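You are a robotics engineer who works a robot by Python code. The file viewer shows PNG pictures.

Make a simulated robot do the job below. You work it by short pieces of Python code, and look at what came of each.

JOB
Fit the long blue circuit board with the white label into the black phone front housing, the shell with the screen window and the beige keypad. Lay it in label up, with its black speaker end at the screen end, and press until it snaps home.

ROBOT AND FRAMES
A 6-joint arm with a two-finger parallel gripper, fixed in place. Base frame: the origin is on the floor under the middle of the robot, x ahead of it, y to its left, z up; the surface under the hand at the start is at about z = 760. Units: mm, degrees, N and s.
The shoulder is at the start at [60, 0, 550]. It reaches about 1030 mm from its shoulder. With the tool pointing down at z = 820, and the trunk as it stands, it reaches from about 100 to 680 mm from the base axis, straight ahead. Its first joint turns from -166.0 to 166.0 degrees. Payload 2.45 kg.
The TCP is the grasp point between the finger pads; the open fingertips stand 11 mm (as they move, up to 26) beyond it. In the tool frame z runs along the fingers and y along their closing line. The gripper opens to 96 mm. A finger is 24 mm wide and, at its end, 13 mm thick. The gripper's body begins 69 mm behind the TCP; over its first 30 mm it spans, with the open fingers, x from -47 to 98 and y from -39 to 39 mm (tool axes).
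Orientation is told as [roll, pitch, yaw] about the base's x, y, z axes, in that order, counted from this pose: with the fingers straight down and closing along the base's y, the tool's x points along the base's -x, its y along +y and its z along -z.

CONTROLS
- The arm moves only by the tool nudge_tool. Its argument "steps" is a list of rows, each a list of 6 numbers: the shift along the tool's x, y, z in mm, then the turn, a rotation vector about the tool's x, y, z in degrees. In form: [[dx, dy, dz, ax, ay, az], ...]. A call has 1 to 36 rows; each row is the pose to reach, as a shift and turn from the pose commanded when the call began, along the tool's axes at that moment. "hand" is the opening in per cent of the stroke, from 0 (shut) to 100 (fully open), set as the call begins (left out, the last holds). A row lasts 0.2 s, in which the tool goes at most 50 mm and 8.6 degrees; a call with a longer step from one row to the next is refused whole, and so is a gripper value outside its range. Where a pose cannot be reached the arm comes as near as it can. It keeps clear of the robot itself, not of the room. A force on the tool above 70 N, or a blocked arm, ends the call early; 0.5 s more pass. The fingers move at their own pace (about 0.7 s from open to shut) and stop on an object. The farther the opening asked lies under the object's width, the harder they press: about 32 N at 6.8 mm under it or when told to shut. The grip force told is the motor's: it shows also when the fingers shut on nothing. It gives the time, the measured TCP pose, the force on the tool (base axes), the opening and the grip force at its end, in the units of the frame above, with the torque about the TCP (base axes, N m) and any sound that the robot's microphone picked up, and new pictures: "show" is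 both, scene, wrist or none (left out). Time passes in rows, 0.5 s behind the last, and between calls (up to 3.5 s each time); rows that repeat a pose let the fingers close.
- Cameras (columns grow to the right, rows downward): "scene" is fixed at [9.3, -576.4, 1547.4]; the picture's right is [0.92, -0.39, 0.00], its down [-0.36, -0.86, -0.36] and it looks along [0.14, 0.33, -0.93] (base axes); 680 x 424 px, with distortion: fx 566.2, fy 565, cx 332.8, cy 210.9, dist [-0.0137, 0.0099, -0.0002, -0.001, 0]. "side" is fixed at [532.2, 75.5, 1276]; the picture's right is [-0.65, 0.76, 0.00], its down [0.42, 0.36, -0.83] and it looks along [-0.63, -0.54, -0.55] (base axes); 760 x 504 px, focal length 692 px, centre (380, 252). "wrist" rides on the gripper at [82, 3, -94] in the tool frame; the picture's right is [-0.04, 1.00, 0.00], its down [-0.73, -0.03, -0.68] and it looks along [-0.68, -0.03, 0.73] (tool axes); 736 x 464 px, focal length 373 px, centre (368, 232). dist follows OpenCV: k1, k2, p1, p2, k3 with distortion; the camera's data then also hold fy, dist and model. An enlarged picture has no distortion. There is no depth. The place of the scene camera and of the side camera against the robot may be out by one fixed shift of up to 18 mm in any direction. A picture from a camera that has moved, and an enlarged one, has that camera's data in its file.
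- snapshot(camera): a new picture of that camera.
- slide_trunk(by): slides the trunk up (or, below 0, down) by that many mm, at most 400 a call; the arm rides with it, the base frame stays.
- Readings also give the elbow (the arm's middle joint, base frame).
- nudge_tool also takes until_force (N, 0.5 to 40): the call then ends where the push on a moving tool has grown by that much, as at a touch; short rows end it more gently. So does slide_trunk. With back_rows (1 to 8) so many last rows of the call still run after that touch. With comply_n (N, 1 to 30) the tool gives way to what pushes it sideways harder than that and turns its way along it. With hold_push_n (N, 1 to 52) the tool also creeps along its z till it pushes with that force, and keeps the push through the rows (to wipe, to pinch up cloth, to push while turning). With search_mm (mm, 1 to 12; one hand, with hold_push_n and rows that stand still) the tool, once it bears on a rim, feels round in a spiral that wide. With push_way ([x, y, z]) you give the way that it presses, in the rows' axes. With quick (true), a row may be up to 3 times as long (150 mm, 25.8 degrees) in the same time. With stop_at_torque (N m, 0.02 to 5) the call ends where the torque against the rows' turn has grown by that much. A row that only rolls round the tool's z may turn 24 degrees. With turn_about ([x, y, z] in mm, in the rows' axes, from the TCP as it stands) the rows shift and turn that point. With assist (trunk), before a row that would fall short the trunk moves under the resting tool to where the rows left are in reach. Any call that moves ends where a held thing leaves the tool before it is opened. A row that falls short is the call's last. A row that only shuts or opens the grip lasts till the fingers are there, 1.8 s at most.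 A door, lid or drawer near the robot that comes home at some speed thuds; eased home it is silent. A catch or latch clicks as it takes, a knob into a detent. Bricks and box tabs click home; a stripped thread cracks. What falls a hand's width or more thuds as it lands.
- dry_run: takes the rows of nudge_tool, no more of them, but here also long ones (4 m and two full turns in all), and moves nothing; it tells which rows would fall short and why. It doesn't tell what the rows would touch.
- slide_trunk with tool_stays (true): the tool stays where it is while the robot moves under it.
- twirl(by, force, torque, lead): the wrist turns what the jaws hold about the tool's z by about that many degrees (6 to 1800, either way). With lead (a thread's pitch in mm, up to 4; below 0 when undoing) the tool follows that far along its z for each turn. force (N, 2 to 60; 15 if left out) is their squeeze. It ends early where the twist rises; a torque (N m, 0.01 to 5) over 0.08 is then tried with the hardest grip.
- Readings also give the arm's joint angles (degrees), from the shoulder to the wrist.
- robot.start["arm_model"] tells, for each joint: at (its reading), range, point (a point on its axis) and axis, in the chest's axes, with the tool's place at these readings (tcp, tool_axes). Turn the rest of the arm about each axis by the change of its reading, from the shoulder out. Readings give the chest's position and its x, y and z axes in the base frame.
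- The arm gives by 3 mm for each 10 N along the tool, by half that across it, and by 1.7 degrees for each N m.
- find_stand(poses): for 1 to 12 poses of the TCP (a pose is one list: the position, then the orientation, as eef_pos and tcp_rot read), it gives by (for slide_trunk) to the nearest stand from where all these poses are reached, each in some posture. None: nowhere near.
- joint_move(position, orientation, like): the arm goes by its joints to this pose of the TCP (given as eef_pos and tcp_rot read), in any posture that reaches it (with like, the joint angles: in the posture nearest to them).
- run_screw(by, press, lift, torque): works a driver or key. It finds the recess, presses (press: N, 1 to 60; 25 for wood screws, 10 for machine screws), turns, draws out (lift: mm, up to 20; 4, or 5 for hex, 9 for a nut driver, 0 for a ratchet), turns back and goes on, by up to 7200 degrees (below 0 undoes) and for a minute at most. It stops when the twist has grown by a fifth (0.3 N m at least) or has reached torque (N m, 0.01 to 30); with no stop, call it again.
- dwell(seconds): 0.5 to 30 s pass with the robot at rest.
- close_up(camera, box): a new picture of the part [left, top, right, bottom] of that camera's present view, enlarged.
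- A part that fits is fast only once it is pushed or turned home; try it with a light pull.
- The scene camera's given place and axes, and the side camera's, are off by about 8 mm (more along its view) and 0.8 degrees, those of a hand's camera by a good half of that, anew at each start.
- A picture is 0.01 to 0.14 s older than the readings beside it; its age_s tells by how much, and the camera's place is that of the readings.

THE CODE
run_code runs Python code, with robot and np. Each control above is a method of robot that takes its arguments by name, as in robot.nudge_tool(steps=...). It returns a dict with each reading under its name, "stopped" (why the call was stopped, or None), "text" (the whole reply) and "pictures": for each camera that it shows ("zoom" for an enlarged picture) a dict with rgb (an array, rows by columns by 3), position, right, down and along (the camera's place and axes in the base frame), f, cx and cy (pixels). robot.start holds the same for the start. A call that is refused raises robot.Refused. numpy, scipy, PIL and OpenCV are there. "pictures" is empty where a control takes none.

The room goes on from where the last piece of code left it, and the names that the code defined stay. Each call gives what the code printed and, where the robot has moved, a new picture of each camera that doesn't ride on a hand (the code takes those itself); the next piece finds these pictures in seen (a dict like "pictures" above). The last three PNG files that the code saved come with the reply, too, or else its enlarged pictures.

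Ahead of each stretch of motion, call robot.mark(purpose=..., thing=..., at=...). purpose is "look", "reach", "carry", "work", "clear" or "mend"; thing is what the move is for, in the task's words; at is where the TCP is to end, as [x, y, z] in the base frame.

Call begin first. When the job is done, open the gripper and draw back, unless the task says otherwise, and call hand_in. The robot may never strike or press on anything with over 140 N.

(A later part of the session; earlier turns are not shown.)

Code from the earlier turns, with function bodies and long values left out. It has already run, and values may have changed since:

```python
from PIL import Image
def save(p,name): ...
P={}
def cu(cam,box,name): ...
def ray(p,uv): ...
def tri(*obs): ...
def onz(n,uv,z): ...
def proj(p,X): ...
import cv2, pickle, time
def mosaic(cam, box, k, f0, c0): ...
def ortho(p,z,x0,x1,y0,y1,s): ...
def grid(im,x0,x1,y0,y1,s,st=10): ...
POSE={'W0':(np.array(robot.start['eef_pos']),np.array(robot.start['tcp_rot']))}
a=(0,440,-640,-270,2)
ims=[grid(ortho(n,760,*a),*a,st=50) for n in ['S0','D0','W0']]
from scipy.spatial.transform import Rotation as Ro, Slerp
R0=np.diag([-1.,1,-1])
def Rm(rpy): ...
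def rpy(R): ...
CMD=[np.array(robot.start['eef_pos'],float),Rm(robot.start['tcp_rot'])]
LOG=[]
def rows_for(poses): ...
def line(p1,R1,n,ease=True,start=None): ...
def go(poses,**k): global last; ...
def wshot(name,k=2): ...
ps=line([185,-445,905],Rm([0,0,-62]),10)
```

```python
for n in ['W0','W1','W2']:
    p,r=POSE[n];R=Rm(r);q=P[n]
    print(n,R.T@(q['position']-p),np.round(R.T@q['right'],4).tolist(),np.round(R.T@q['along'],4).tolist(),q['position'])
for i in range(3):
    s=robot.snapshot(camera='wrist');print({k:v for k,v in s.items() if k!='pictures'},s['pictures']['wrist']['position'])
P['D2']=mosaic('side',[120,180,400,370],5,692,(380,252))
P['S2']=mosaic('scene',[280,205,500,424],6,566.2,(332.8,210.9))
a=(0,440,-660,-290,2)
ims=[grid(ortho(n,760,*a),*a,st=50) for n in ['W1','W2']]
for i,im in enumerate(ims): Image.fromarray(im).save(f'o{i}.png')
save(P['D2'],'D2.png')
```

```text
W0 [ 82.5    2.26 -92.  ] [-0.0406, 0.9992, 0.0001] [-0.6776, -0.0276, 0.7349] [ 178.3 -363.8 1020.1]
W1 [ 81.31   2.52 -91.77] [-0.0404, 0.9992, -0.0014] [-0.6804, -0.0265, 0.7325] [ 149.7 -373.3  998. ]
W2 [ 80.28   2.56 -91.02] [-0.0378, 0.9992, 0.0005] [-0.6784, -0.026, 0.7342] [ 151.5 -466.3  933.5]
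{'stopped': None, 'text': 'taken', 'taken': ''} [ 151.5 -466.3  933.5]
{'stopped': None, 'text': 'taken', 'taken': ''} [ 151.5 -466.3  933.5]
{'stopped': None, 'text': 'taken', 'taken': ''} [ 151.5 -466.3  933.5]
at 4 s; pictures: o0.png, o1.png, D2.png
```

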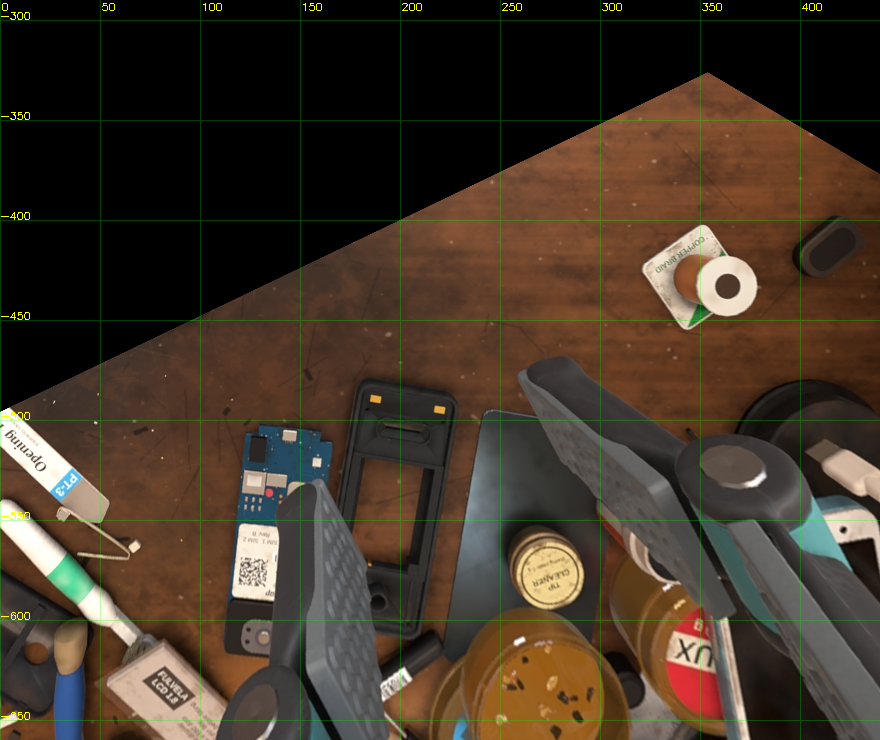

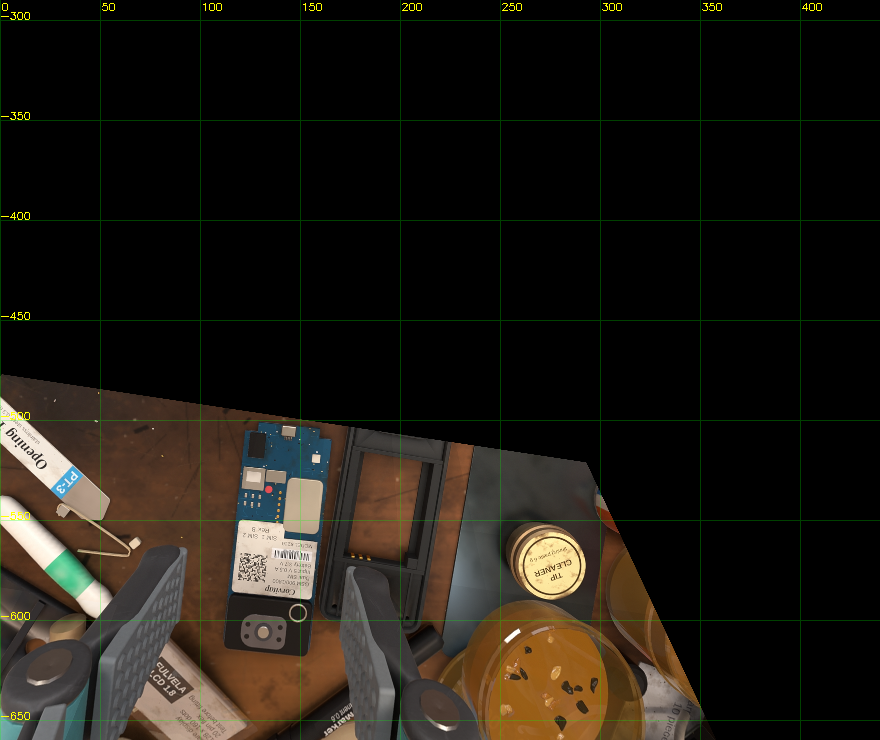

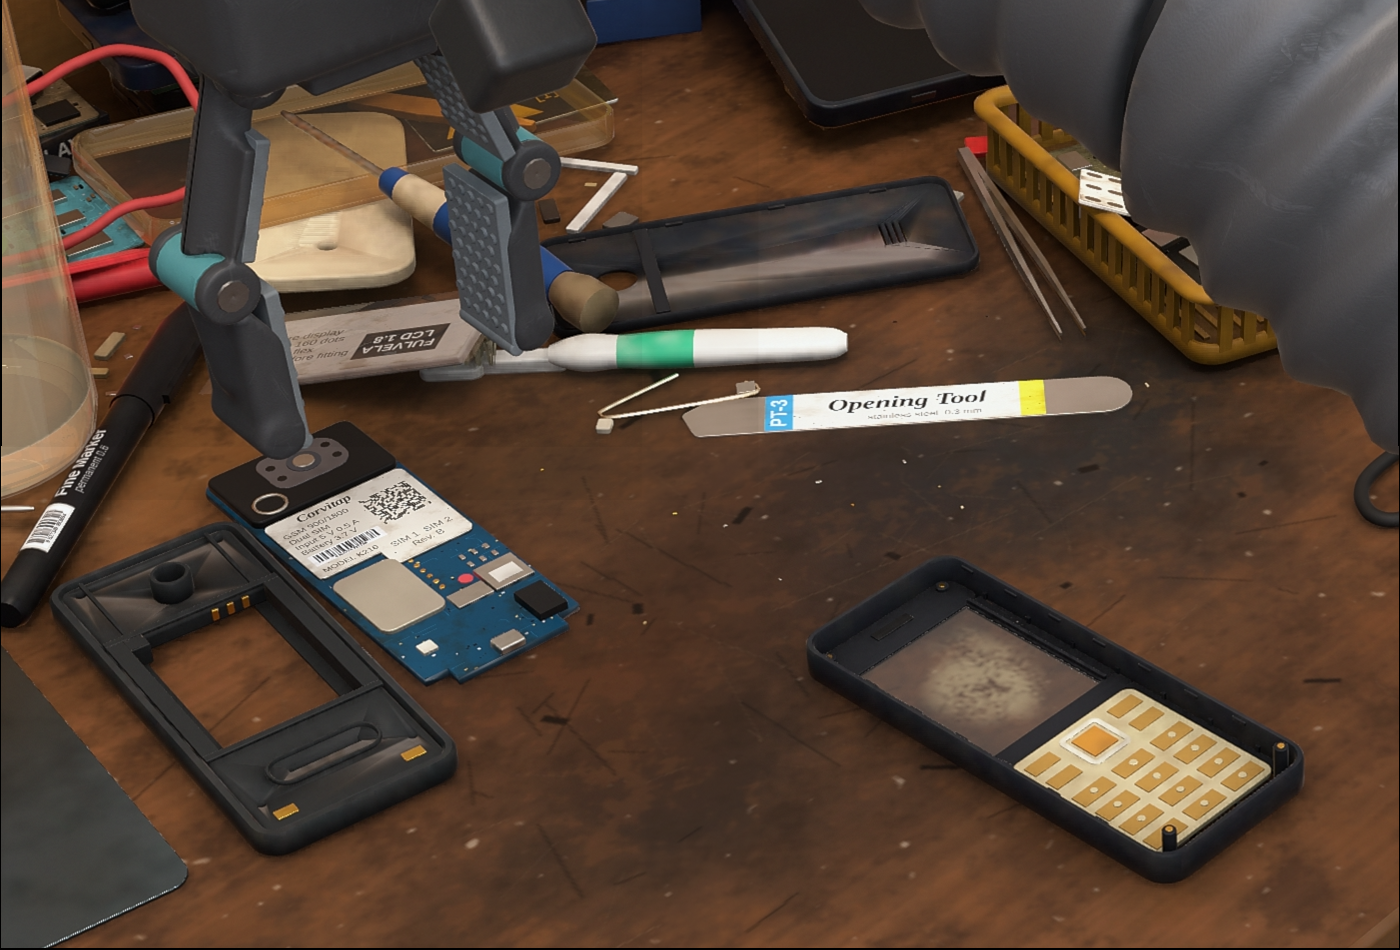

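```python
from scipy.optimize import least_squares
from scipy.sparse import lil_matrix
CM={'W0':(np.array([260.8,-366.2,928.1]),np.array([0,0,-.1])),'W1':(np.array([185.,-445,905]),np.array([0,0,-62.])),'W2':(np.array([141.,-545,842]),np.array([0,0,-96.2]))}
def kind(n):
    q=P[n]
    if abs(q['position'][2]-1547.4)<.2: return 'scene'
    if abs(q['position'][2]-1276)<.2: return 'side'
    return q.get('view',n)
COR={'scene':np.array([0,0,0,-11,-19,0.]),'side':np.array([0,0,0,-12,-11,0.])}
def axes(q):
    A=np.stack([q['right'],q['down'],q['along']],1);U,_,Vt=np.linalg.svd(A);return U@Vt
def cam(n,c=None):
    q=dict(P[n]);c=COR.get(kind(n),np.zeros(6)) if c is None else c
    A=Ro.from_rotvec(c[:3],degrees=True).as_matrix()@axes(q)
    q.update(right=A[:,0],down=A[:,1],along=A[:,2],position=q['position']+c[3:6]);return q
def hp(im,s):
    g=np.log(cv2.cvtColor(im,cv2.COLOR_RGB2GRAY).astype(np.float32)+12)
    return cv2.GaussianBlur(g,(0,0),0.45*s)-cv2.GaussianBlur(g,(0,0),2.0*s)
def patch(q,X,h,s): return hp(ortho(q,X[2],X[0]-h,X[0]+h+1e-6,X[1]-h-1e-6,X[1]+h,s),s)
def match(qa,qb,X,h=6,sr=5,s=4):
    for q in (qa,qb):
        uv=proj(q,X);H,W=q['rgb'].shape[:2]
        if not(25<uv[0]<W-25 and 25<uv[1]<H-25) or (X-q['position'])@q['along']<1: return None
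    A=patch(qa,X,h+3,s)[3*s:-3*s,3*s:-3*s];B=patch(qb,X,h+sr,s)
    r=cv2.matchTemplate(B,A,cv2.TM_CCOEFF_NORMED);_,m,_,(i,j)=cv2.minMaxLoc(r)
    if not(0<i<r.shape[1]-1 and 0<j<r.shape[0]-1): return None
    hx=r[j,i-1]-2*m+r[j,i+1];hy=r[j-1,i]-2*m+r[j+1,i];hxy=(r[j+1,i+1]+r[j-1,i-1]-r[j+1,i-1]-r[j-1,i+1])/4
    Hs=np.array([[hx,hxy],[hxy,hy]]);ev=np.linalg.eigvalsh(-Hs)
    if ev[0]<0.18*ev[1]: return None
    d=-np.linalg.solve(Hs,[(r[j,i+1]-r[j,i-1])/2,(r[j+1,i]-r[j-1,i])/2])
    Y=X+np.array([(i+d[0])/s-sr,-((j+d[1])/s-sr),0])
    return proj(qb,Y),m
# table points picked in the uncorrected scene top view
a=(-20,440,-640,-280,3);O=ortho('S0',760,*a);hsv=cv2.cvtColor(cv2.medianBlur(O,9),cv2.COLOR_RGB2HSV)
mask=np.full(O.shape[:2],255,np.uint8)
def blk(poly): cv2.fillPoly(mask,[np.int32([[(x-a[0])*3,(a[3]-y)*3] for x,y in poly])],0)
for poly in [[(64,-304),(120,-304),(120,-432),(64,-432)],[(132,-480),(186,-480),(188,-456),(242,-462),(242,-475),(325,-475),(380,-455),(440,-455),(440,-640),(150,-640),(165,-600),(120,-596)],[(315,-280),(440,-280),(440,-415),(355,-440),(315,-400)],[(-20,-435),(70,-520),(86,-545),(135,-625),(-20,-640)]]: blk(poly)
mask[O.sum(2)==0]=0;mask=cv2.erode(mask,np.ones((37,37),np.uint8))
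fs=cv2.goodFeaturesToTrack(hp(O,3),260,0.002,20,mask=mask,blockSize=9)[:,0]
TP=[proj('S0',[a[0]+u/3,a[3]-v/3,760]) for u,v in fs]
ZT=760.
def table_tracks(views,sr=5,thr=0.68):
    C={n:cam(n) for n in views+['S0']};T=[]
    for uv in TP:
        X=onz(C['S0'],uv,ZT);ob=[('S0',uv)]
        for n in views:
            m=match(C['S0'],C[n],X,sr=sr)
            if m and m[1]>thr: ob.append((n,m[0]))
        if len(ob)>1:T.append(dict(X=X,ob=ob,table=True))
    return T
T=table_tracks(['D0','W0','W1','W2'])
from collections import Counter
print(len(T),Counter(n for t in T for n,_ in t['ob']))
# raised points (uncorrected scene xy at given z)
RP={'red':(146,-515.4,764),'sq':(169.4,-499.8,764),'qr':(138.5,-553,764),'corv':(152,-564,764),'sim':(140,-536,764),'model':(160,-543,764),'spk':(144,-583.3,764),'ring':(161,-574.2,764),'dots':(151,-524,764),'smd':(138,-521,764),'g1':(198.6,-467.2,764),'g2':(229.8,-472.4,764),'lcd':(100,-597,764),'tin':(282,-547,760),'spool':(366,-405.5,760),'pt3':(46,-513,760),'tool':(10,-480,760)}
RH={'red':4.5,'sq':5.5,'qr':4.7,'corv':4.7,'sim':4.7,'model':4.7,'spk':8,'ring':7.6,'dots':4.5,'smd':5,'g1':5,'g2':5,'lcd':8,'tin':13,'spool':18,'pt3':.5,'tool':.5}
def raised_tracks(views,sr=5,thr=.6):
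    C={n:cam(n) for n in views+['S0']};T=[]
    for k,X0 in RP.items():
        uv=proj('S0',X0);X=onz(C['S0'],uv,ZT+RH[k]);ob=[('S0',uv)]
        for n in views:
            m=match(C['S0'],C[n],X,h=9 if k in('tin','spool','lcd') else (3 if k in('red','sq') else 5),sr=sr)
            if m and m[1]>thr: ob.append((n,m[0]))
        if len(ob)>1:T.append(dict(X=X,ob=ob,table=False,name=k))
    return T
T2=raised_tracks(['D0','D2','W0','W1','W2'])
for t in T2: print(t['name'],[n for n,_ in t['ob']])
```

```text
251 Counter({'S0': 251, 'D0': 230, 'W1': 91, 'W0': 64, 'W2': 21})
red ['S0', 'D0', 'D2', 'W1', 'W2']
sq ['S0', 'D0', 'D2', 'W1', 'W2']
qr ['S0', 'D0', 'D2', 'W1', 'W2']
sim ['S0', 'D0', 'D2', 'W1', 'W2']
model ['S0', 'D0', 'D2', 'W2']
spk ['S0', 'D0', 'D2', 'W1', 'W2']
ring ['S0', 'D0', 'D2', 'W2']
dots ['S0', 'D0', 'D2', 'W2']
smd ['S0', 'D2', 'W1', 'W2']
g1 ['S0', 'D0', 'D2', 'W1']
g2 ['S0', 'D0', 'D2', 'W1']
tin ['S0', 'D0', 'W0', 'W1', 'W2']
spool ['S0', 'D0', 'W0', 'W1']
pt3 ['S0', 'D0', 'D2', 'W1', 'W2']
tool ['S0', 'D0', 'D2', 'W2']
at 4 s; pictures: none, as the robot has not moved
```

```python
MT=np.array([81.5,2.6,-92.])
def BA(T,wv,verbose=True):
    global ZT,MOUNT,TOOL
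    kinds=['scene','side']+wv;nk=len(kinds)
    # params: per kind 6, mount (rot 3, pos 3, reported offset 3), ZT, points
    AX={n:axes(P[n]) for t in T for n,_ in t['ob']};AX.update({n:axes(P[n]) for n in wv})
    Mrot0=Ro.from_matrix([Rm(POSE[n][1]).T@AX[n] for n in wv]).mean().as_matrix()
    Mpos0=np.mean([Rm(POSE[n][1]).T@(P[n]['position']-POSE[n][0]) for n in wv],0)
    x0=np.r_[np.concatenate([COR.get(k,np.zeros(6)) for k in kinds]),np.zeros(6),ZT,np.concatenate([t['X'] for t in T])]
    o0=6*nk+7
    I=np.array([i for i,t in enumerate(T) for _ in t['ob']]);N=[n for t in T for n,_ in t['ob']];UV=np.array([uv for t in T for _,uv in t['ob']])
    K=np.array([kinds.index(kind(n)) for n in N]);A=np.array([AX[n] for n in N]);C0=np.array([P[n]['position'] for n in N])
    F=np.array([P[n]['f'] for n in N]);CC=np.array([[P[n]['cx'],P[n]['cy']] for n in N]);xy=(UV-CC)/F[:,None]
    tb=np.array([t['table'] for t in T])
    def tools(x):
        out={};m=x[6*nk:6*nk+6]
        for j,n in enumerate(wv):
            c=x[6*(j+2):6*(j+3)];Rc=Ro.from_rotvec(c[:3],degrees=True).as_matrix()@AX[n];pc=P[n]['position']+c[3:]
            Rt=Rc@(Ro.from_rotvec(m[:3],degrees=True).as_matrix()@Mrot0).T;out[n]=(pc-Rt@(Mpos0+m[3:]),Rt)
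        return out
    def res(x):
        c=x[:6*nk].reshape(nk,6);Rk=Ro.from_rotvec(c[:,:3],degrees=True).as_matrix();X=x[o0:].reshape(-1,3)
        d=np.einsum('nji,nj->ni',Rk[K]@A,X[I]-C0-c[K,3:])
        e=(d[:,:2]-xy*d[:,2:])/0.08
        nn=np.linalg.norm(e,axis=1,keepdims=True)+1e-9;e=e*np.sqrt(4*np.log1p(nn**2/4))/nn
        pr=[c[0,:3]/.6,c[1,:3]/.6,c[0,3:]/12,c[1,3:]/12,(c[0,3:]-c[1,3:])/10,x[6*nk:6*nk+3]/.35,x[6*nk+3:6*nk+6]/3,[(x[o0-1]-760)/3]]
        for n,(pt,Rt) in tools(x).items():
            for p,r in ([POSE[n],CM[n]] if n in CM else [POSE[n]]):
                pr+= [(pt-p)/.7,Ro.from_matrix(Rt@Rm(r).T).as_rotvec(degrees=True)/.18]
        return np.r_[e.ravel(),(X[tb,2]-x[o0-1])/.08,np.concatenate(pr)]
    r0=res(x0);S=lil_matrix((len(r0),len(x0)),dtype=int)
    for j in range(len(I)):
        S[2*j:2*j+2,6*K[j]:6*K[j]+6]=1;S[2*j:2*j+2,o0+3*I[j]:o0+3*I[j]+3]=1
    b=2*len(I)
    for j,i in enumerate(np.where(tb)[0]): S[b+j,o0+3*i+2]=1;S[b+j,o0-1]=1
    S[b+tb.sum():,:o0]=1
    from scipy.optimize._numdiff import approx_derivative, group_columns
    S=S.tocsr();G=group_columns(S);x=x0.copy();lam=1e-4
    for it in range(60):
        r=res(x);J=approx_derivative(res,x,sparsity=(S,G),abs_step=1e-5);H=(J.T@J).toarray();g=J.T@r
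        for _ in range(8):
            dx=-np.linalg.solve(H+lam*np.eye(len(x)),g)
            if (res(x+dx)**2).sum()<(r**2).sum(): x=x+dx;lam/=5;break
            lam=max(lam*10,1e-3)
        if np.abs(dx[:o0]).max()<2e-3:break
    for j,k in enumerate(kinds): COR[k]=x[6*j:6*j+6].copy()
    ZT=x[o0-1];m=x[6*nk:6*nk+6];MOUNT=(Mpos0+m[3:],Ro.from_rotvec(m[:3],degrees=True).as_matrix()@Mrot0);TOOL=tools(x)
    for t,X in zip(T,x[o0:].reshape(-1,3)):t['X']=X
    e=np.linalg.norm(res(x)[:b].reshape(-1,2),axis=1)*.08
    sd=np.sqrt(np.diag(np.linalg.inv(H+1e-9*np.eye(len(x)))))
    if verbose:
        print('it',it,'ZT',ZT,sd[o0-1],'mount',m,sd[6*nk:6*nk+6],MOUNT[0])
        for j,k in enumerate(kinds): print(k,COR[k],'n',(K==j).sum(),'med res',np.median(e[K==j]).round(3))
        for n,(pt,Rt) in TOOL.items(): print(n,pt,rpy(Rt),'read',*POSE[n])
for t in T2:pass
BA(T+T2,['W0','W1','W2'])
T=table_tracks(['D0','W0','W1','W2'],sr=2,thr=.65)
for t in T2: RH[t['name']]=t['X'][2]-ZT
T2=raised_tracks(['D0','D2','W0','W1','W2'],sr=2)
BA(T+T2,['W0','W1','W2'])
for t in T2: print(t['name'],t['X'],round(t['X'][2]-ZT,2))
```

```text
it 21 ZT 759.6436741361838 2.1698436680761772 mount [-0.24  0.09 -0.14  1.24  1.15  0.02] [0.07 0.08 0.22 0.53 0.54 2.1 ] [ 82.61   3.6  -91.57]
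scene [ -0.35   0.29   0.22  -6.34 -12.11   3.67] n 266 med res 0.015
side [  0.05   0.05   0.12 -11.53  -6.86   1.39] n 257 med res 0.015
W0 [ 0.23 -0.05  0.22 -0.4   1.16 -0.82] n 66 med res 0.02
W1 [ 0.12 -0.12  0.18  0.63  2.4  -0.68] n 102 med res 0.017
W2 [ 0.01 -0.21  0.14  1.18  2.58  0.6 ] n 33 med res 0.03
W0 [ 260.58 -366.4   927.77] [-0.03 -0.04 -0.08] read [ 260.8 -366.2  928.1] [ 0.   0.  -0.1]
W1 [ 186.09 -445.21  905.55] [  0.18   0.13 -62.  ] read [ 185.7 -445.7  905.8] [  0.2   0.3 -62. ]
W2 [ 140.11 -545.16  842.28] [  0.02   0.17 -96.3 ] read [ 140.2 -545.5  842.2] [  0.1   0.2 -96.4]
it 6 ZT 759.5944438008281 2.1698008425511737 mount [-0.24  0.09 -0.14  1.21  1.15  0.  ] [0.07 0.08 0.22 0.53 0.54 2.1 ] [ 82.58   3.6  -91.59]
scene [ -0.36   0.3    0.22  -6.18 -12.06   4.  ] n 266 med res 0.015
side [  0.05   0.05   0.11 -11.42  -6.75   1.59] n 256 med res 0.015
W0 [ 0.21 -0.04  0.21 -0.35  1.18 -0.8 ] n 67 med res 0.019
W1 [ 0.11 -0.12  0.18  0.64  2.4  -0.67] n 103 med res 0.021
W2 [ 0.   -0.21  0.14  1.17  2.55  0.62] n 34 med res 0.024
W0 [ 260.58 -366.4   927.77] [-0.04 -0.03 -0.08] read [ 260.8 -366.2  928.1] [ 0.   0.  -0.1]
W1 [ 186.09 -445.19  905.55] [  0.18   0.13 -62.01] read [ 185.7 -445.7  905.8] [  0.2   0.3 -62. ]
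W2 [ 140.11 -545.18  842.29] [  0.03   0.17 -96.3 ] read [ 140.2 -545.5  842.2] [  0.1   0.2 -96.4]
red [ 136.21 -531.53  762.04] 2.44
sq [ 159.64 -515.87  762.56] 2.97
qr [ 128.73 -569.46  762.99] 3.4
sim [ 130.19 -552.37  762.96] 3.36
model [ 150.33 -559.31  762.92] 3.32
spk [ 134.1  -599.84  764.74] 5.14
ring [ 151.13 -590.65  764.75] 5.15
dots [ 141.05 -539.99  762.24] 2.64
smd [ 128.22 -537.25  762.27] 2.67
g1 [ 188.09 -483.34  765.2 ] 5.61
g2 [ 219.32 -488.47  765.27] 5.68
tin [ 268.02 -563.37  772.91] 13.32
spool [ 347.06 -424.99  778.91] 19.32
pt3 [  35.61 -529.73  760.36] 0.77
tool [  -0.71 -496.73  760.35] 0.76
at 4 s; pictures: none, as the robot has not moved
```

```python
def tri(*obs):
    A=np.zeros((3,3));b=np.zeros(3);R=[]
    for n,uv in obs:
        o,d=ray(cam(n),uv);M=np.eye(3)-np.outer(d,d);A+=M;b+=M@o;R.append((o,M))
    x=np.linalg.solve(A,b)
    return x,[round(float(np.linalg.norm(M@(x-o))),2) for o,M in R]
def br(im,g=.6): return (255*(im/255.)**g).astype(np.uint8)
def crop(n,box,k,name,g=.65):
    l,t,r,b=box;im=cv2.resize(br(P[n]['rgb'][t:b,l:r],g),None,fx=k,fy=k,interpolation=cv2.INTER_CUBIC);Image.fromarray(im).save(name)
def uncrop(box,k,uv): return (box[0]+(uv[0]+.5)/k-.5,box[1]+(uv[1]+.5)/k-.5)
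a=(70,200,-650,-570,7)
ims=[grid(br(ortho(cam(n),ZT+2.5,*a),.75),*a,st=10) for n in ['S2','D2','W2','W1']]
Image.fromarray(np.vstack([np.hstack(ims[:2]),np.hstack(ims[2:])])).save('o0.png')
crop('D2',[130,150,630,720],2.5,'o1.png')
```

```text
at 4 s; pictures: o0.png, o1.png
```

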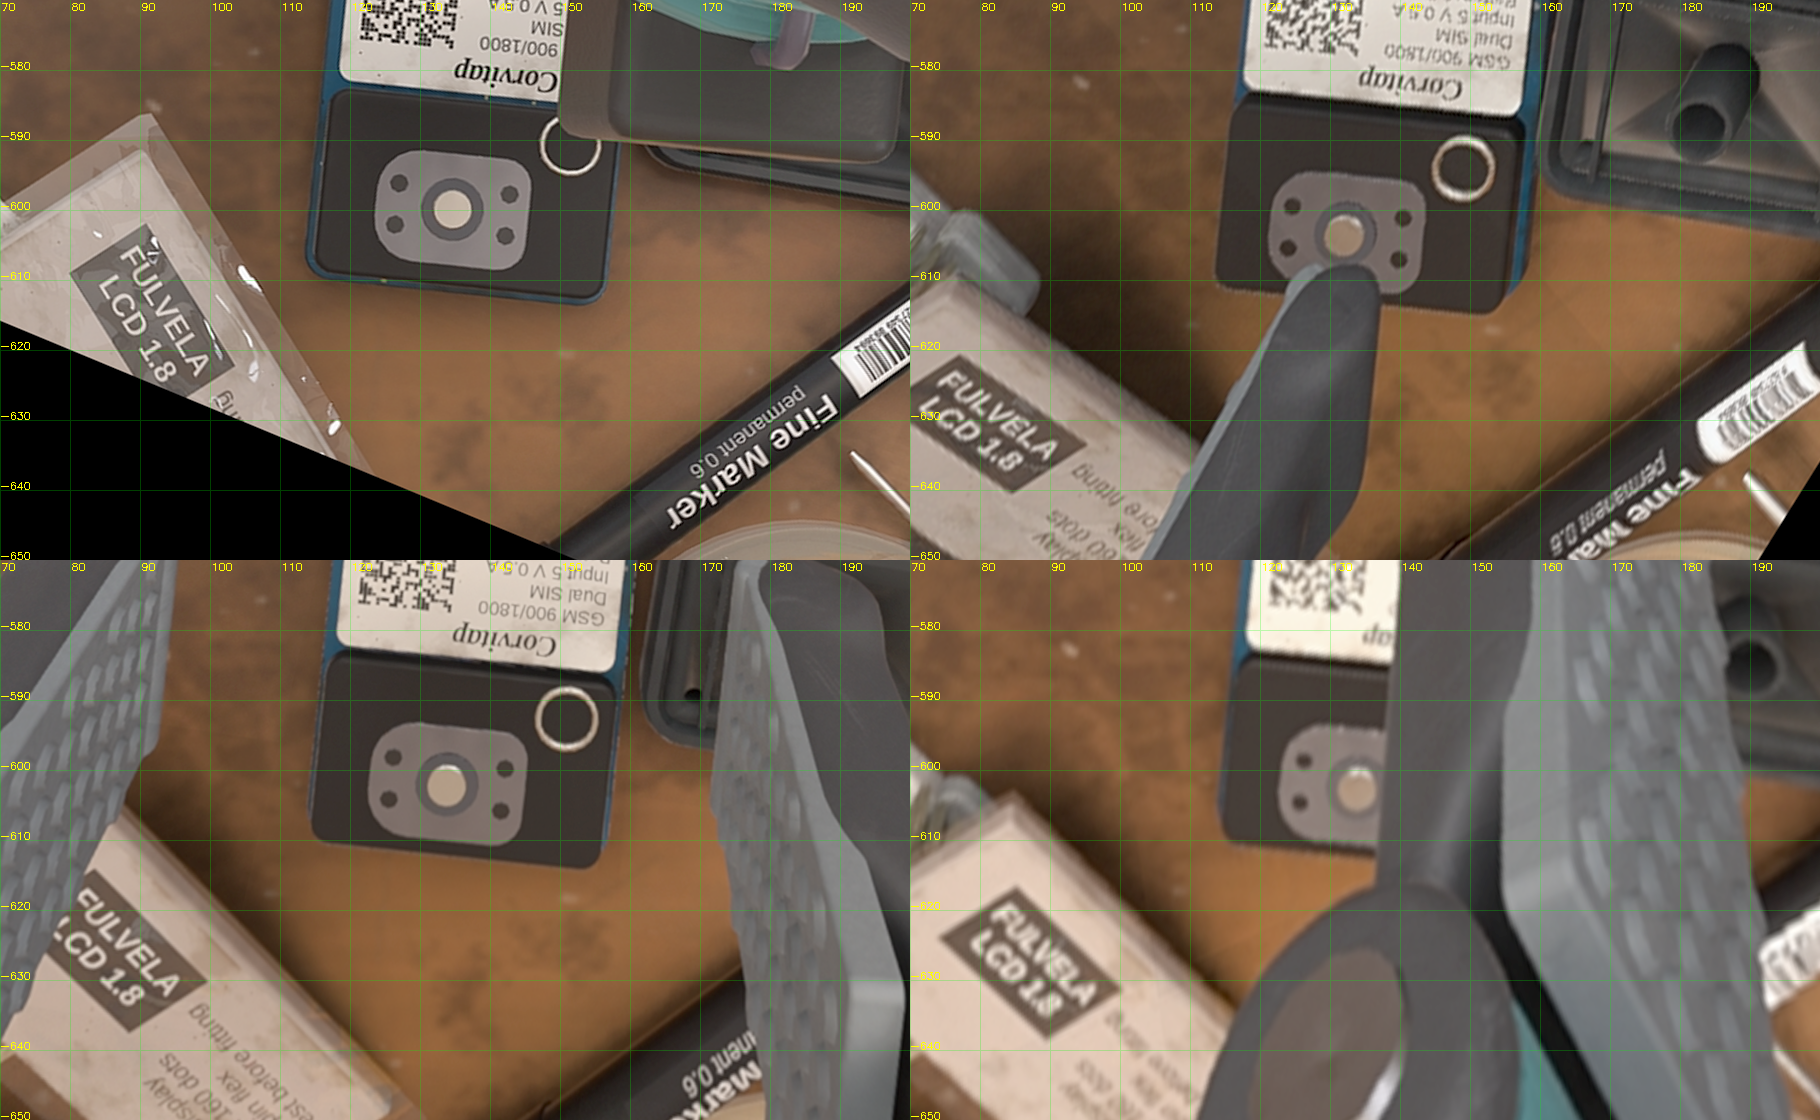

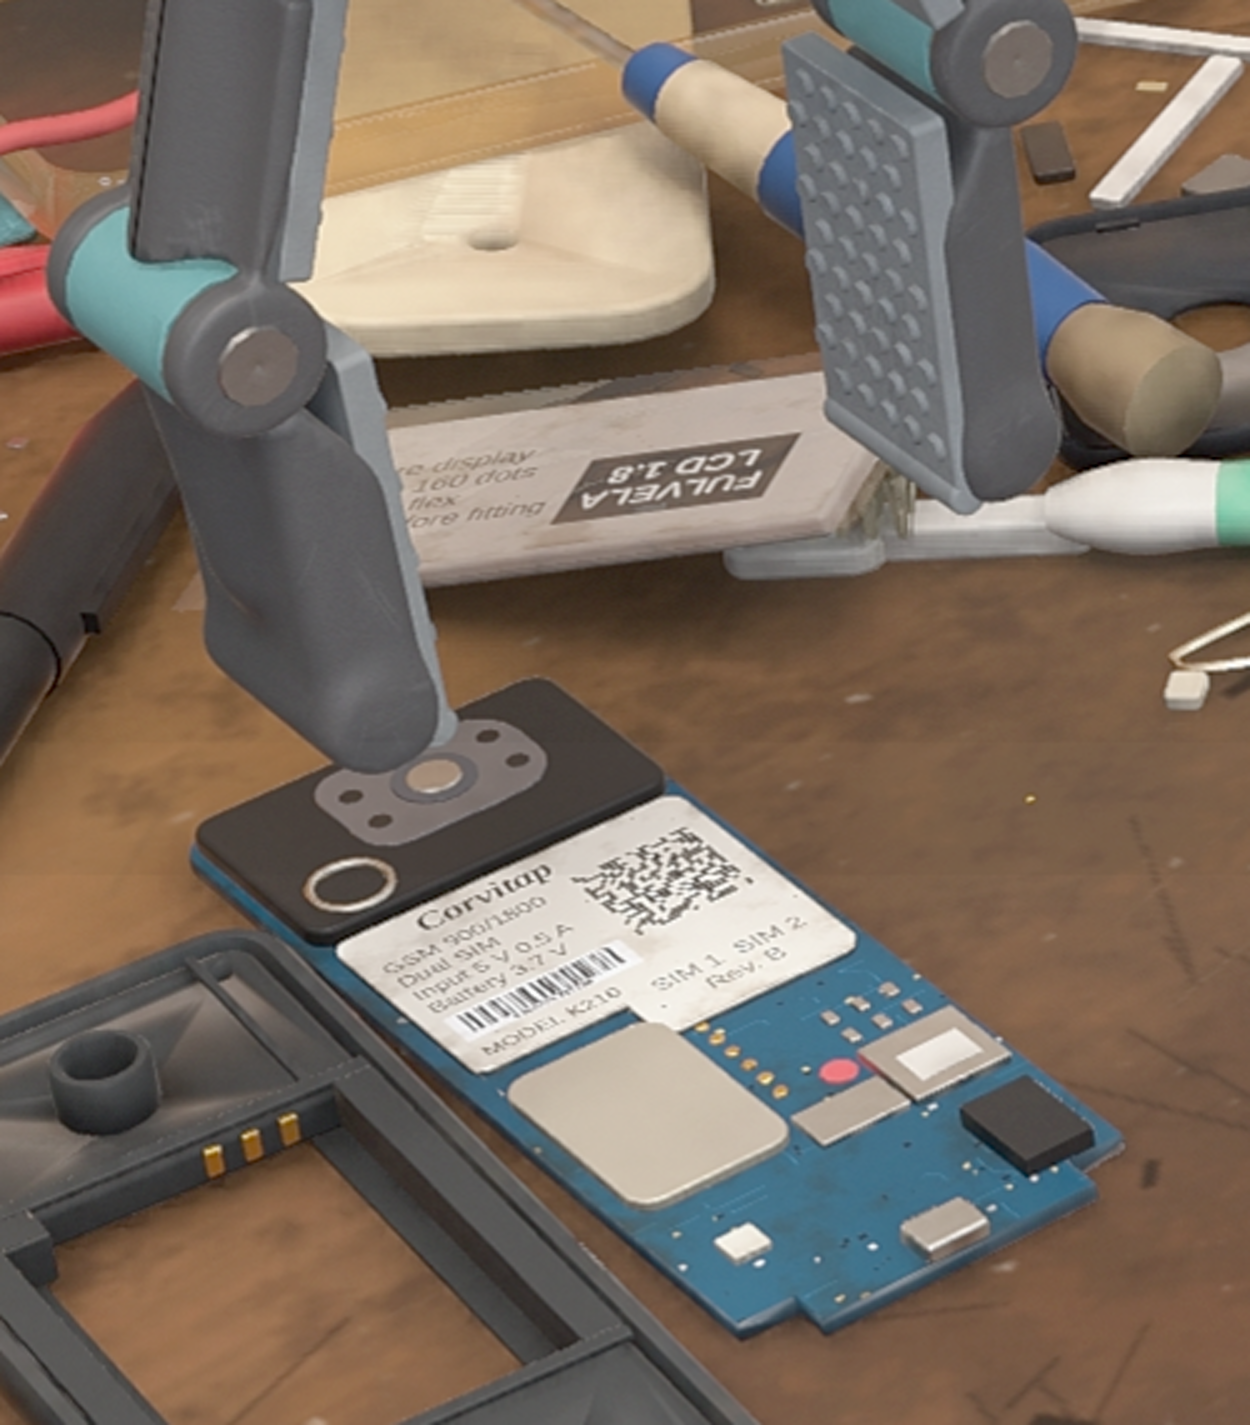

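```python
for nm,a_,b_ in [('postA',('sh',(221,75.5)),('dh',(665,290))),('postB',('sh',(328,33.5)),('dh',(519,398))),('sA',('sh',(350,390.5)),('dh',(221,79))),('sB',('sh',(459.5,345.5)),('dh',(75,173))),('okkey',('sh',(322,172)),('dh',(422,283)))]:
    x,e=tri(a_,b_);print(nm,x,x[2]-ZT,e)
bx=[130,150,630,720]
for nm,a_,uv in [('c1',('sb1',(162,140)),(1124,1141)),('c2',('sb1',(186,105)),(1098,1190)),('c3',('sb1',(342,59)),(826,1326)),('c4',('sb1',(384,75)),(740,1331))]:
    x,e=tri(a_,('D2',uncrop(bx,2.5,uv)));print(nm,x,x[2]-ZT,e)
for nm,uw,ud in [('pinL',(425,494),(1019,59)),('pinR',(1026,480),(259,366))]:
    x,e=tri(('W2',(uw[0]*1.5+.25,uw[1]*1.5+.25)),('D2',uncrop(bx,2.5,ud)));pt,Rt=TOOL['W2'];print(nm,Rt.T@(x-pt),e)
a=(50,118,-455,-320,9)
ims=[grid(br(ortho(cam(n),ZT+10,*a),.5),*a,st=10) for n in ['S2','dh']]
Image.fromarray(np.hstack(ims)).save('o0.png')
crop('W2',[520,400,1660,920],1.5,'o1.png')
```

```text
postA [  61.9  -329.84  770.75] 11.160318525823868 [0.04, 0.04]
postB [  99.61 -329.84  771.06] 11.463075983708677 [0.16, 0.16]
sA [  61.81 -440.19  762.  ] 2.4064070098693264 [0.0, 0.0]
sB [  99.31 -440.14  762.06] 2.4667062063581398 [0.18, 0.18]
okkey [  80.75 -370.45  762.19] 2.595010025702436 [0.1, 0.1]
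c1 [ 124.61 -502.32  760.97] 1.3775788297207328 [0.14, 0.14]
c2 [ 131.33 -498.16  760.99] 1.3942107680329627 [0.19, 0.19]
c3 [ 161.6  -501.5   760.81] 1.2126195550980583 [0.23, 0.23]
c4 [ 167.45 -507.13  760.81] 1.2195470709031042 [0.3, 0.3]
pinL [ 14.86 -39.48 -22.15] [0.07, 0.07]
pinR [ 13.74  39.17 -21.51] [0.16, 0.16]
at 4 s; pictures: o0.png, o1.png
```

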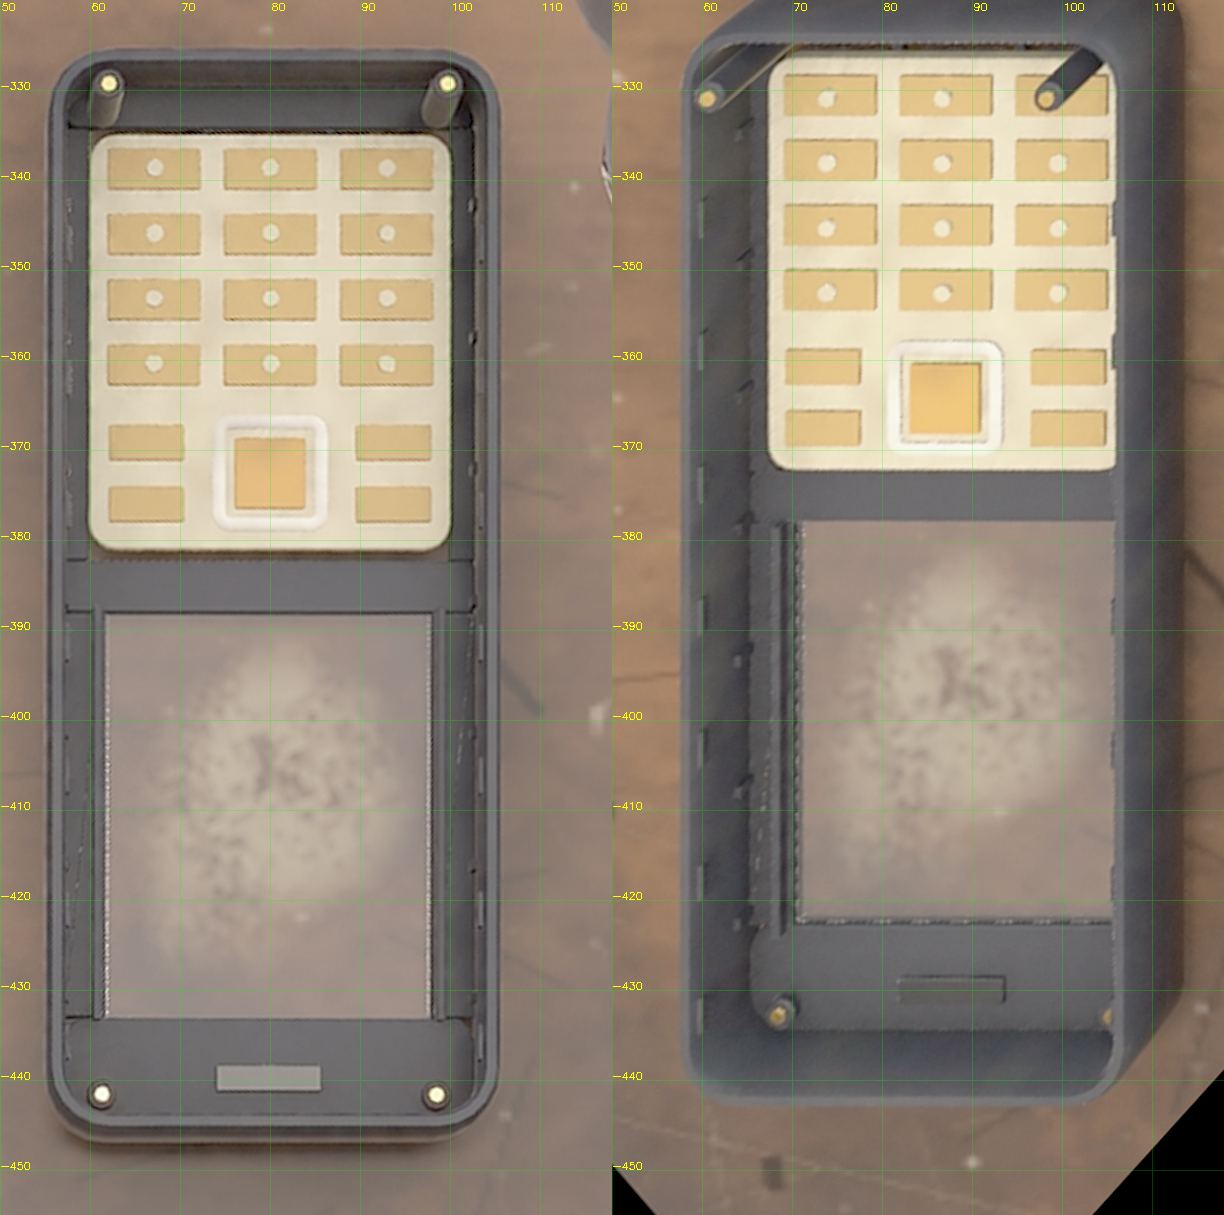

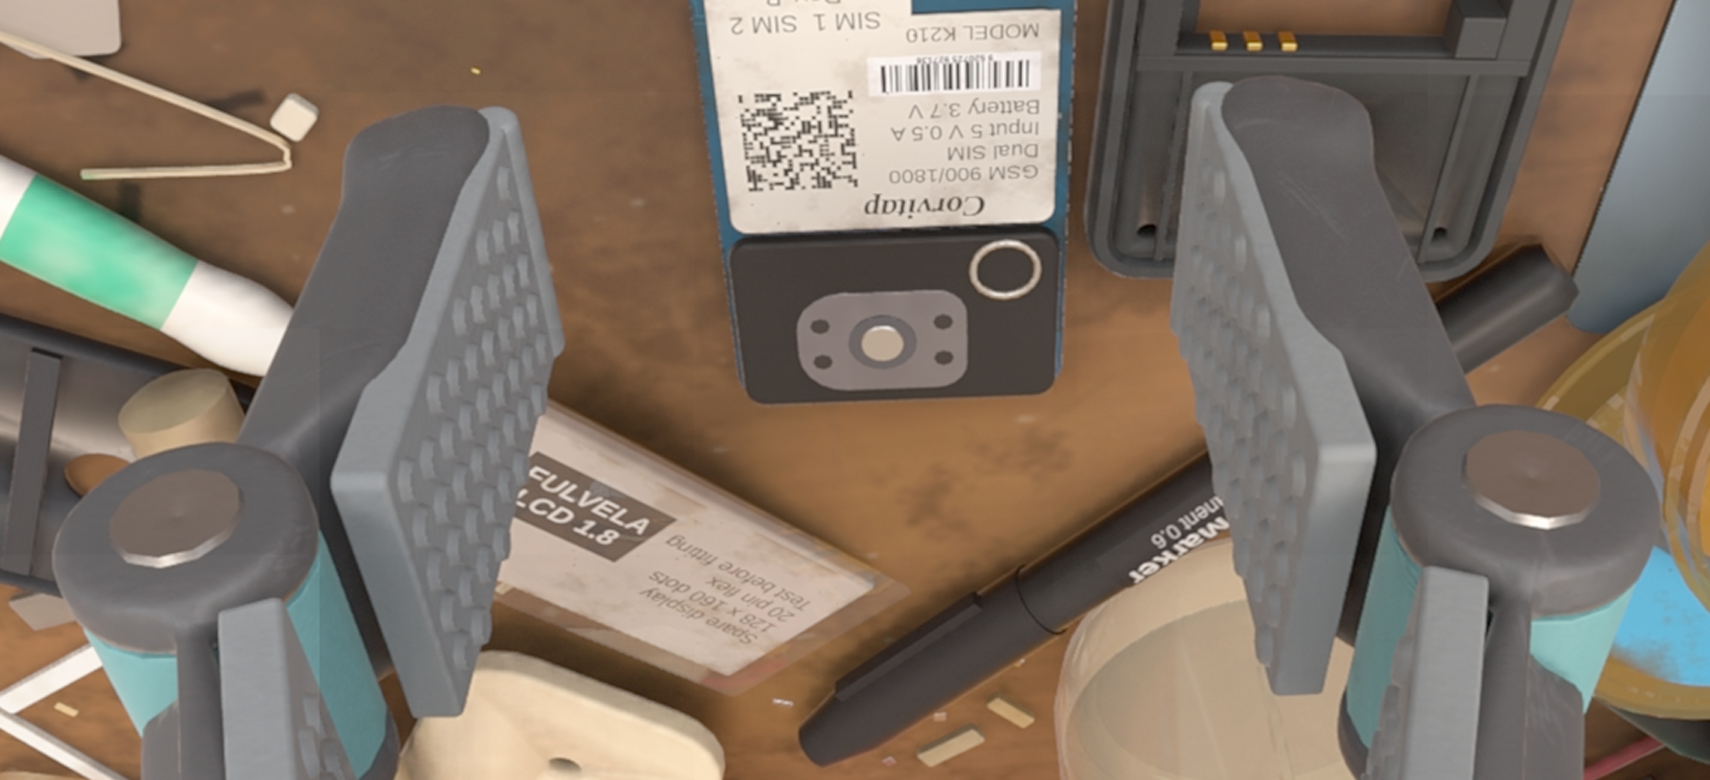

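```python
bw=[520,400,1660,920];pt,Rt=TOOL['W2']
for nm,uw,ud in [('Lfb',(505,110),(966,510)),('Lrb',(563,345),(826,415)),('Lft',(383,485),(918,135)),('Lrt',(460,712),(783,43)),('Rfb',(1203,85),(450,738)),('Rft',(1322,455),(368,350)),('Rfto',(1370,455),(340,368)),('Lfto',(335,483),(944,120))]:
    x,e=tri(('W2',uncrop(bw,1.5,uw)),('D2',uncrop(bx,2.5,ud)));print(nm,Rt.T@(x-pt),e)
# heights on the board by matching
C={n:cam(n) for n in ['S0','D2','W2']}
B0=np.array([134.7,-611.9]);bu=np.array([.108,.994]);bv=np.array([.994,-.108])
for s_,t_,h in [(12,-8,5),(12,8,5),(22,14,5),(31,5,3.3),(36,8,3.3),(42,-10,3.3),(48,10,3.3),(55,10,3.3),(58,-12,3.3),(61,-5,3.3),(67,-2,2.5),(73,-2,2.5),(80,-7,2.5),(93,-6,2),(93,12,2),(101,-7,2),(103,5,2),(108,11,2),(104,0,2)]:
    X=np.r_[B0+s_*bu+t_*bv,ZT+h];ob=[('S0',proj(C['S0'],X))]
    for n in ['D2','W2']:
        m=match(C['S0'],C[n],X,h=3,sr=2,s=6)
        if m and m[1]>.5:ob.append((n,m[0]))
    if len(ob)>1:
        x,e=tri(*ob);print(s_,t_,round(x[2]-ZT,2),e)
cu('side',[150,255,245,322],'db2');Image.fromarray(cv2.resize(br(P['db2']['rgb']),None,fx=2,fy=2,interpolation=cv2.INTER_CUBIC)).save('db2.png')
a=(60,190,-625,-480,6)
ims=[grid(br(ortho(cam(n),ZT+2,*a),.75),*a,st=10) for n in ['S0','D2']]
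Image.fromarray(np.hstack(ims)).save('o0.png')
```

```text
Lfb [ 12.88 -28.08  24.5 ] [0.12, 0.12]
Lrb [-11.25 -27.39  24.53] [0.09, 0.09]
Lft [ 10.97 -29.75 -16.13] [0.26, 0.26]
Lrt [-10.37 -28.79 -17.42] [0.11, 0.11]
Rfb [12.37 27.4  25.29] [0.03, 0.03]
Rft [ 12.5   28.2  -17.76] [0.01, 0.01]
Rfto [ 12.18  31.15 -17.19] [0.26, 0.26]
Lfto [ 12.49 -31.97 -17.51] [0.15, 0.15]
12 -8 5.15 [0.02, 0.02, 0.02]
12 8 5.1 [0.12, 0.1, 0.04]
22 14 5.11 [0.01, 0.03, 0.02]
36 8 3.52 [0.02, 0.02]
42 -10 3.39 [0.05, 0.02, 0.06]
48 10 3.29 [0.03, 0.02, 0.01]
58 -12 3.4 [0.02, 0.03, 0.02]
61 -5 3.27 [0.0, 0.0]
67 -2 2.76 [0.06, 0.09, 0.04]
73 -2 2.49 [0.04, 0.02, 0.03]
80 -7 2.51 [0.17, 0.19, 0.03]
93 12 3.24 [0.03, 0.03]
101 -7 2.17 [0.05, 0.02, 0.05]
103 5 2.13 [0.06, 0.05, 0.04]
108 11 2.15 [0.01, 0.01, 0.01]
104 0 4.64 [0.24, 0.24]
db2 7.52 times; it has an f, cx and cy of its own (504, 760, 3) 5208.2 1752.8 -22.6
at 4 s; pictures: db2.png, o0.png
```

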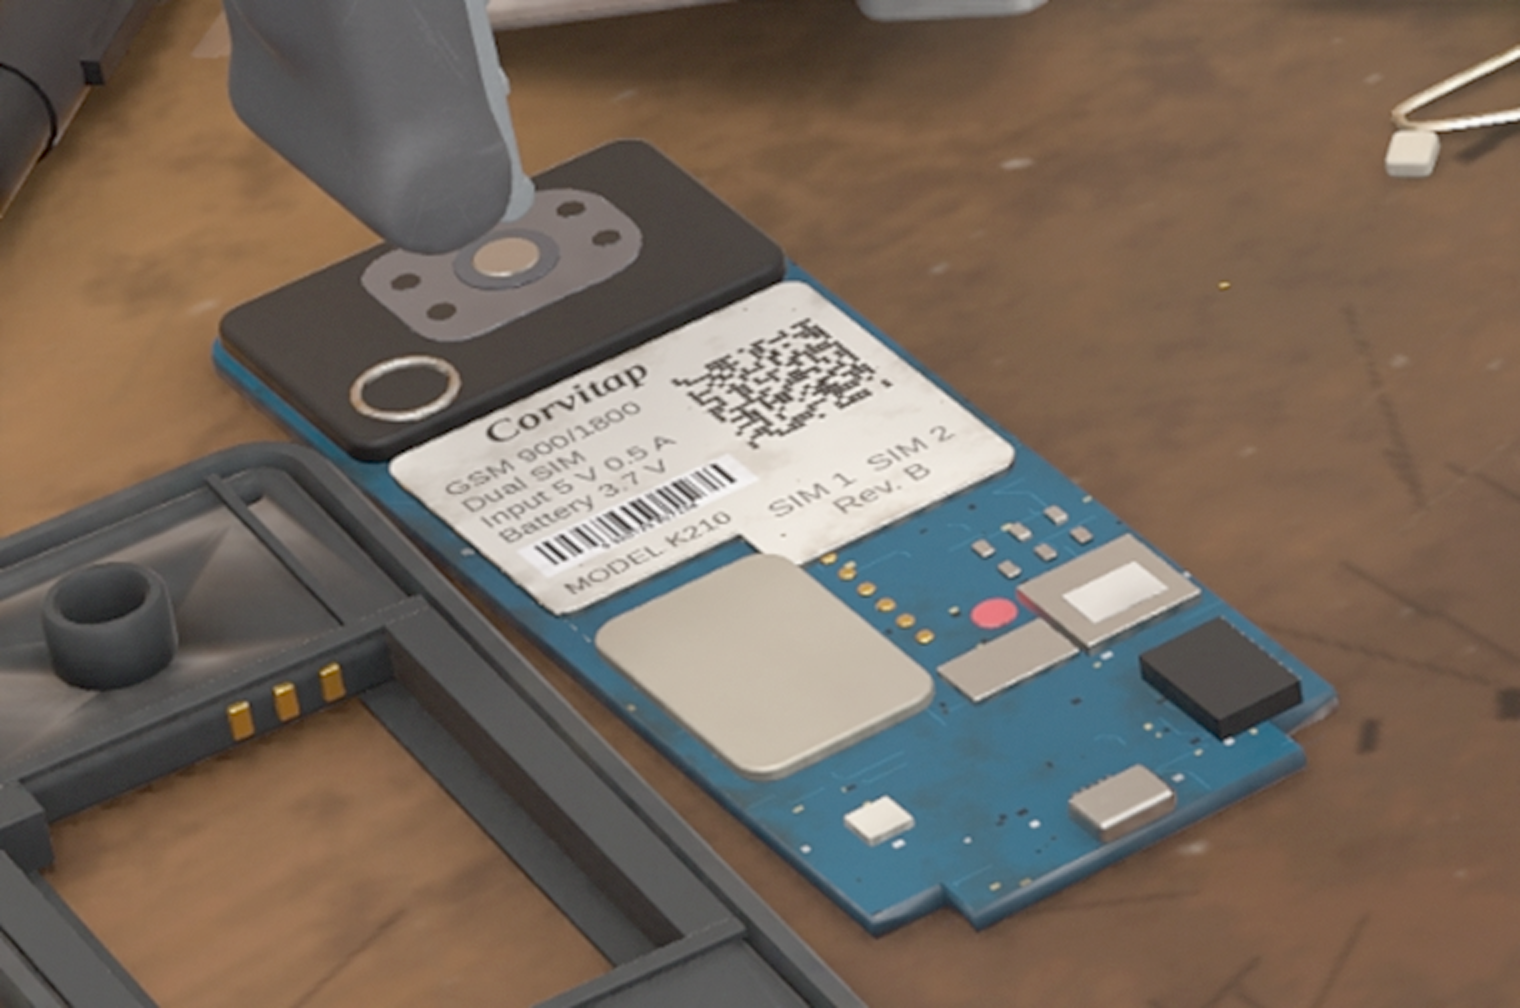

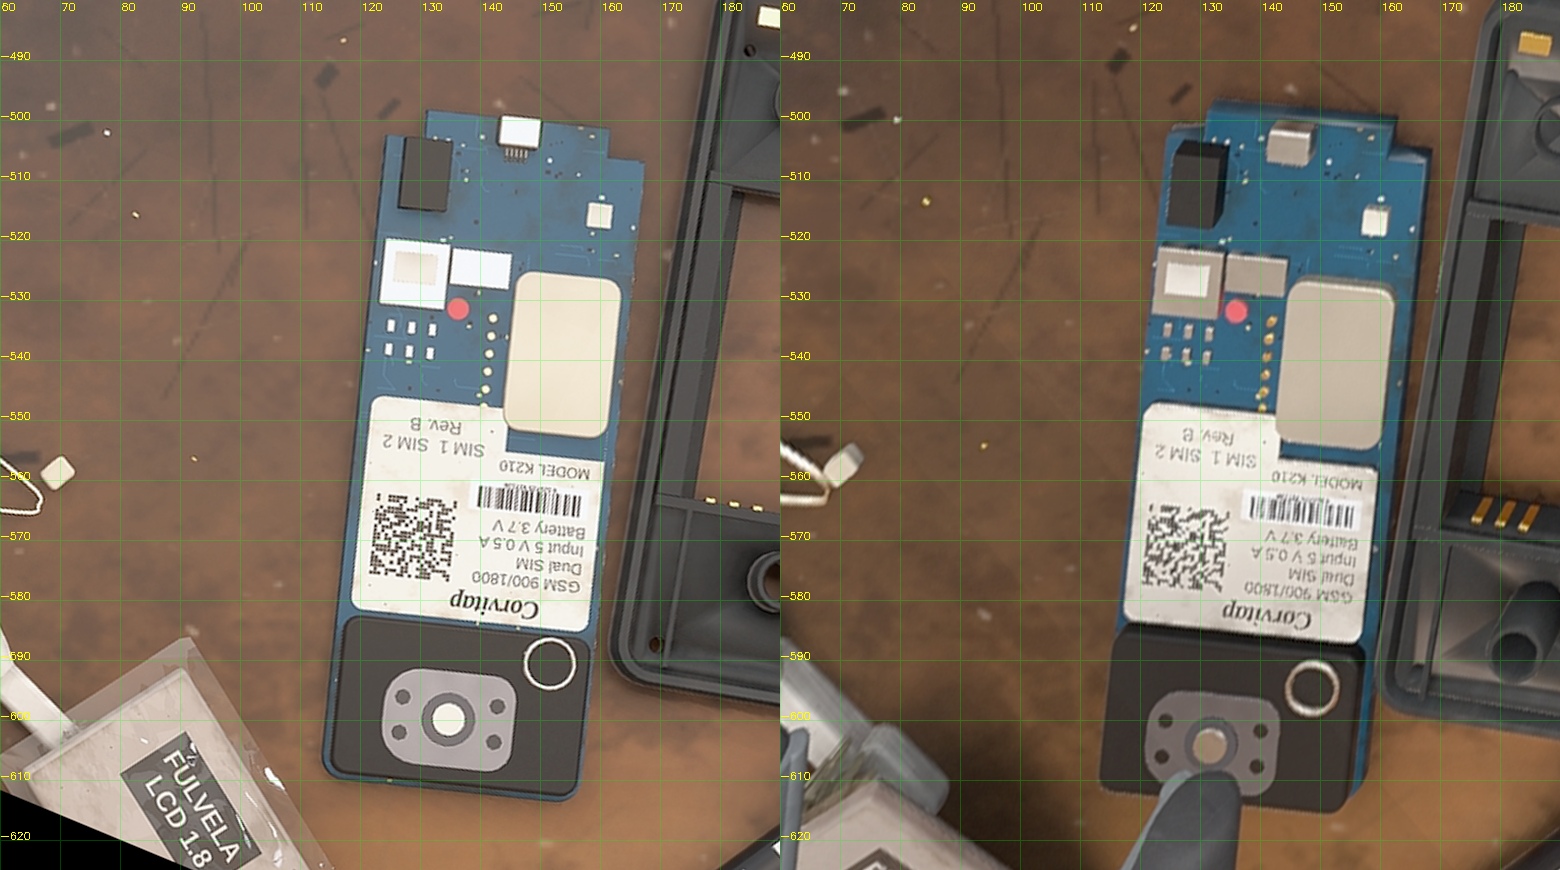

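```python
RG=Rm([0,0,-96.2])
pc=B0+46*bu+np.array([.5,0])
robot.mark(purpose='reach',thing='blue circuit board',at=[float(pc[0]),float(pc[1]),790])
go(line([*pc,798],RG,6),hand=14)
r=go(line([*pc,786],RG,10,ease=False),until_force=3)
cu('side',[130,215,260,322],'z1');Image.fromarray(br(P['z1']['rgb'])).save('z1.png')
wshot('W3')
```

```text
time_s: 6.0
eef_pos: [140.0, -567.4, 796.9]
tcp_rot: [0.1, 0.3, -96.4]
ft_force: [0.3, 0.3, -0.3]
ft_torque: [0.01, -0.02, -0.03]
grip_width: 14.1
grasp_force: 0.0
joint angles: [82.0, 23.4, 0.0, 57.2, 0.1, 99.7, 14.4]
elbow: [87.5, -198.5, 915.4]
joints allow a turn about the tool's z of: [150.0, -180.0]
trunk travel left (down, up): [-85.0, 65.0]
chest position: [1.4, -0.3, 550.0]
chest axes: [[1.0, 0.0, 0.0], [0.0, 1.0, 0.0002], [0.0, -0.0002, 1.0]]
cmd [ 140.17 -566.18  798.  ] [  0.    0.  -96.2]
time_s: 8.3
eef_pos: [140.2, -565.1, 789.9]
tcp_rot: [0.1, 0.2, -96.4]
ft_force: [0.7, 0.6, 0.5]
ft_torque: [0.0, -0.01, 0.02]
grip_width: 14.1
grasp_force: 0.1
joint angles: [82.0, 22.8, 0.0, 59.1, 0.1, 98.2, 14.4]
elbow: [88.3, -195.9, 919.2]
joints allow a turn about the tool's z of: [150.0, -180.0]
trunk travel left (down, up): [-85.0, 65.0]
chest position: [1.4, -0.3, 550.0]
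chest axes: [[1.0, 0.0, 0.0], [0.0, 1.0, 0.0001], [0.0, -0.0001, 1.0]]
stopped in row 9: the force on the tool changed by as much as was asked; the commanded pose now lies on the row's line, as far along as the tool got
cmd [ 140.2 -565.1  789.9] [  0.1   0.2 -96.4]
z1 4.71 times; it has an f, cx and cy of its own (504, 760, 3) 3261.2 1251.4 174.3
at 8 s; pictures: scene, side, z1.png, W3.png
```

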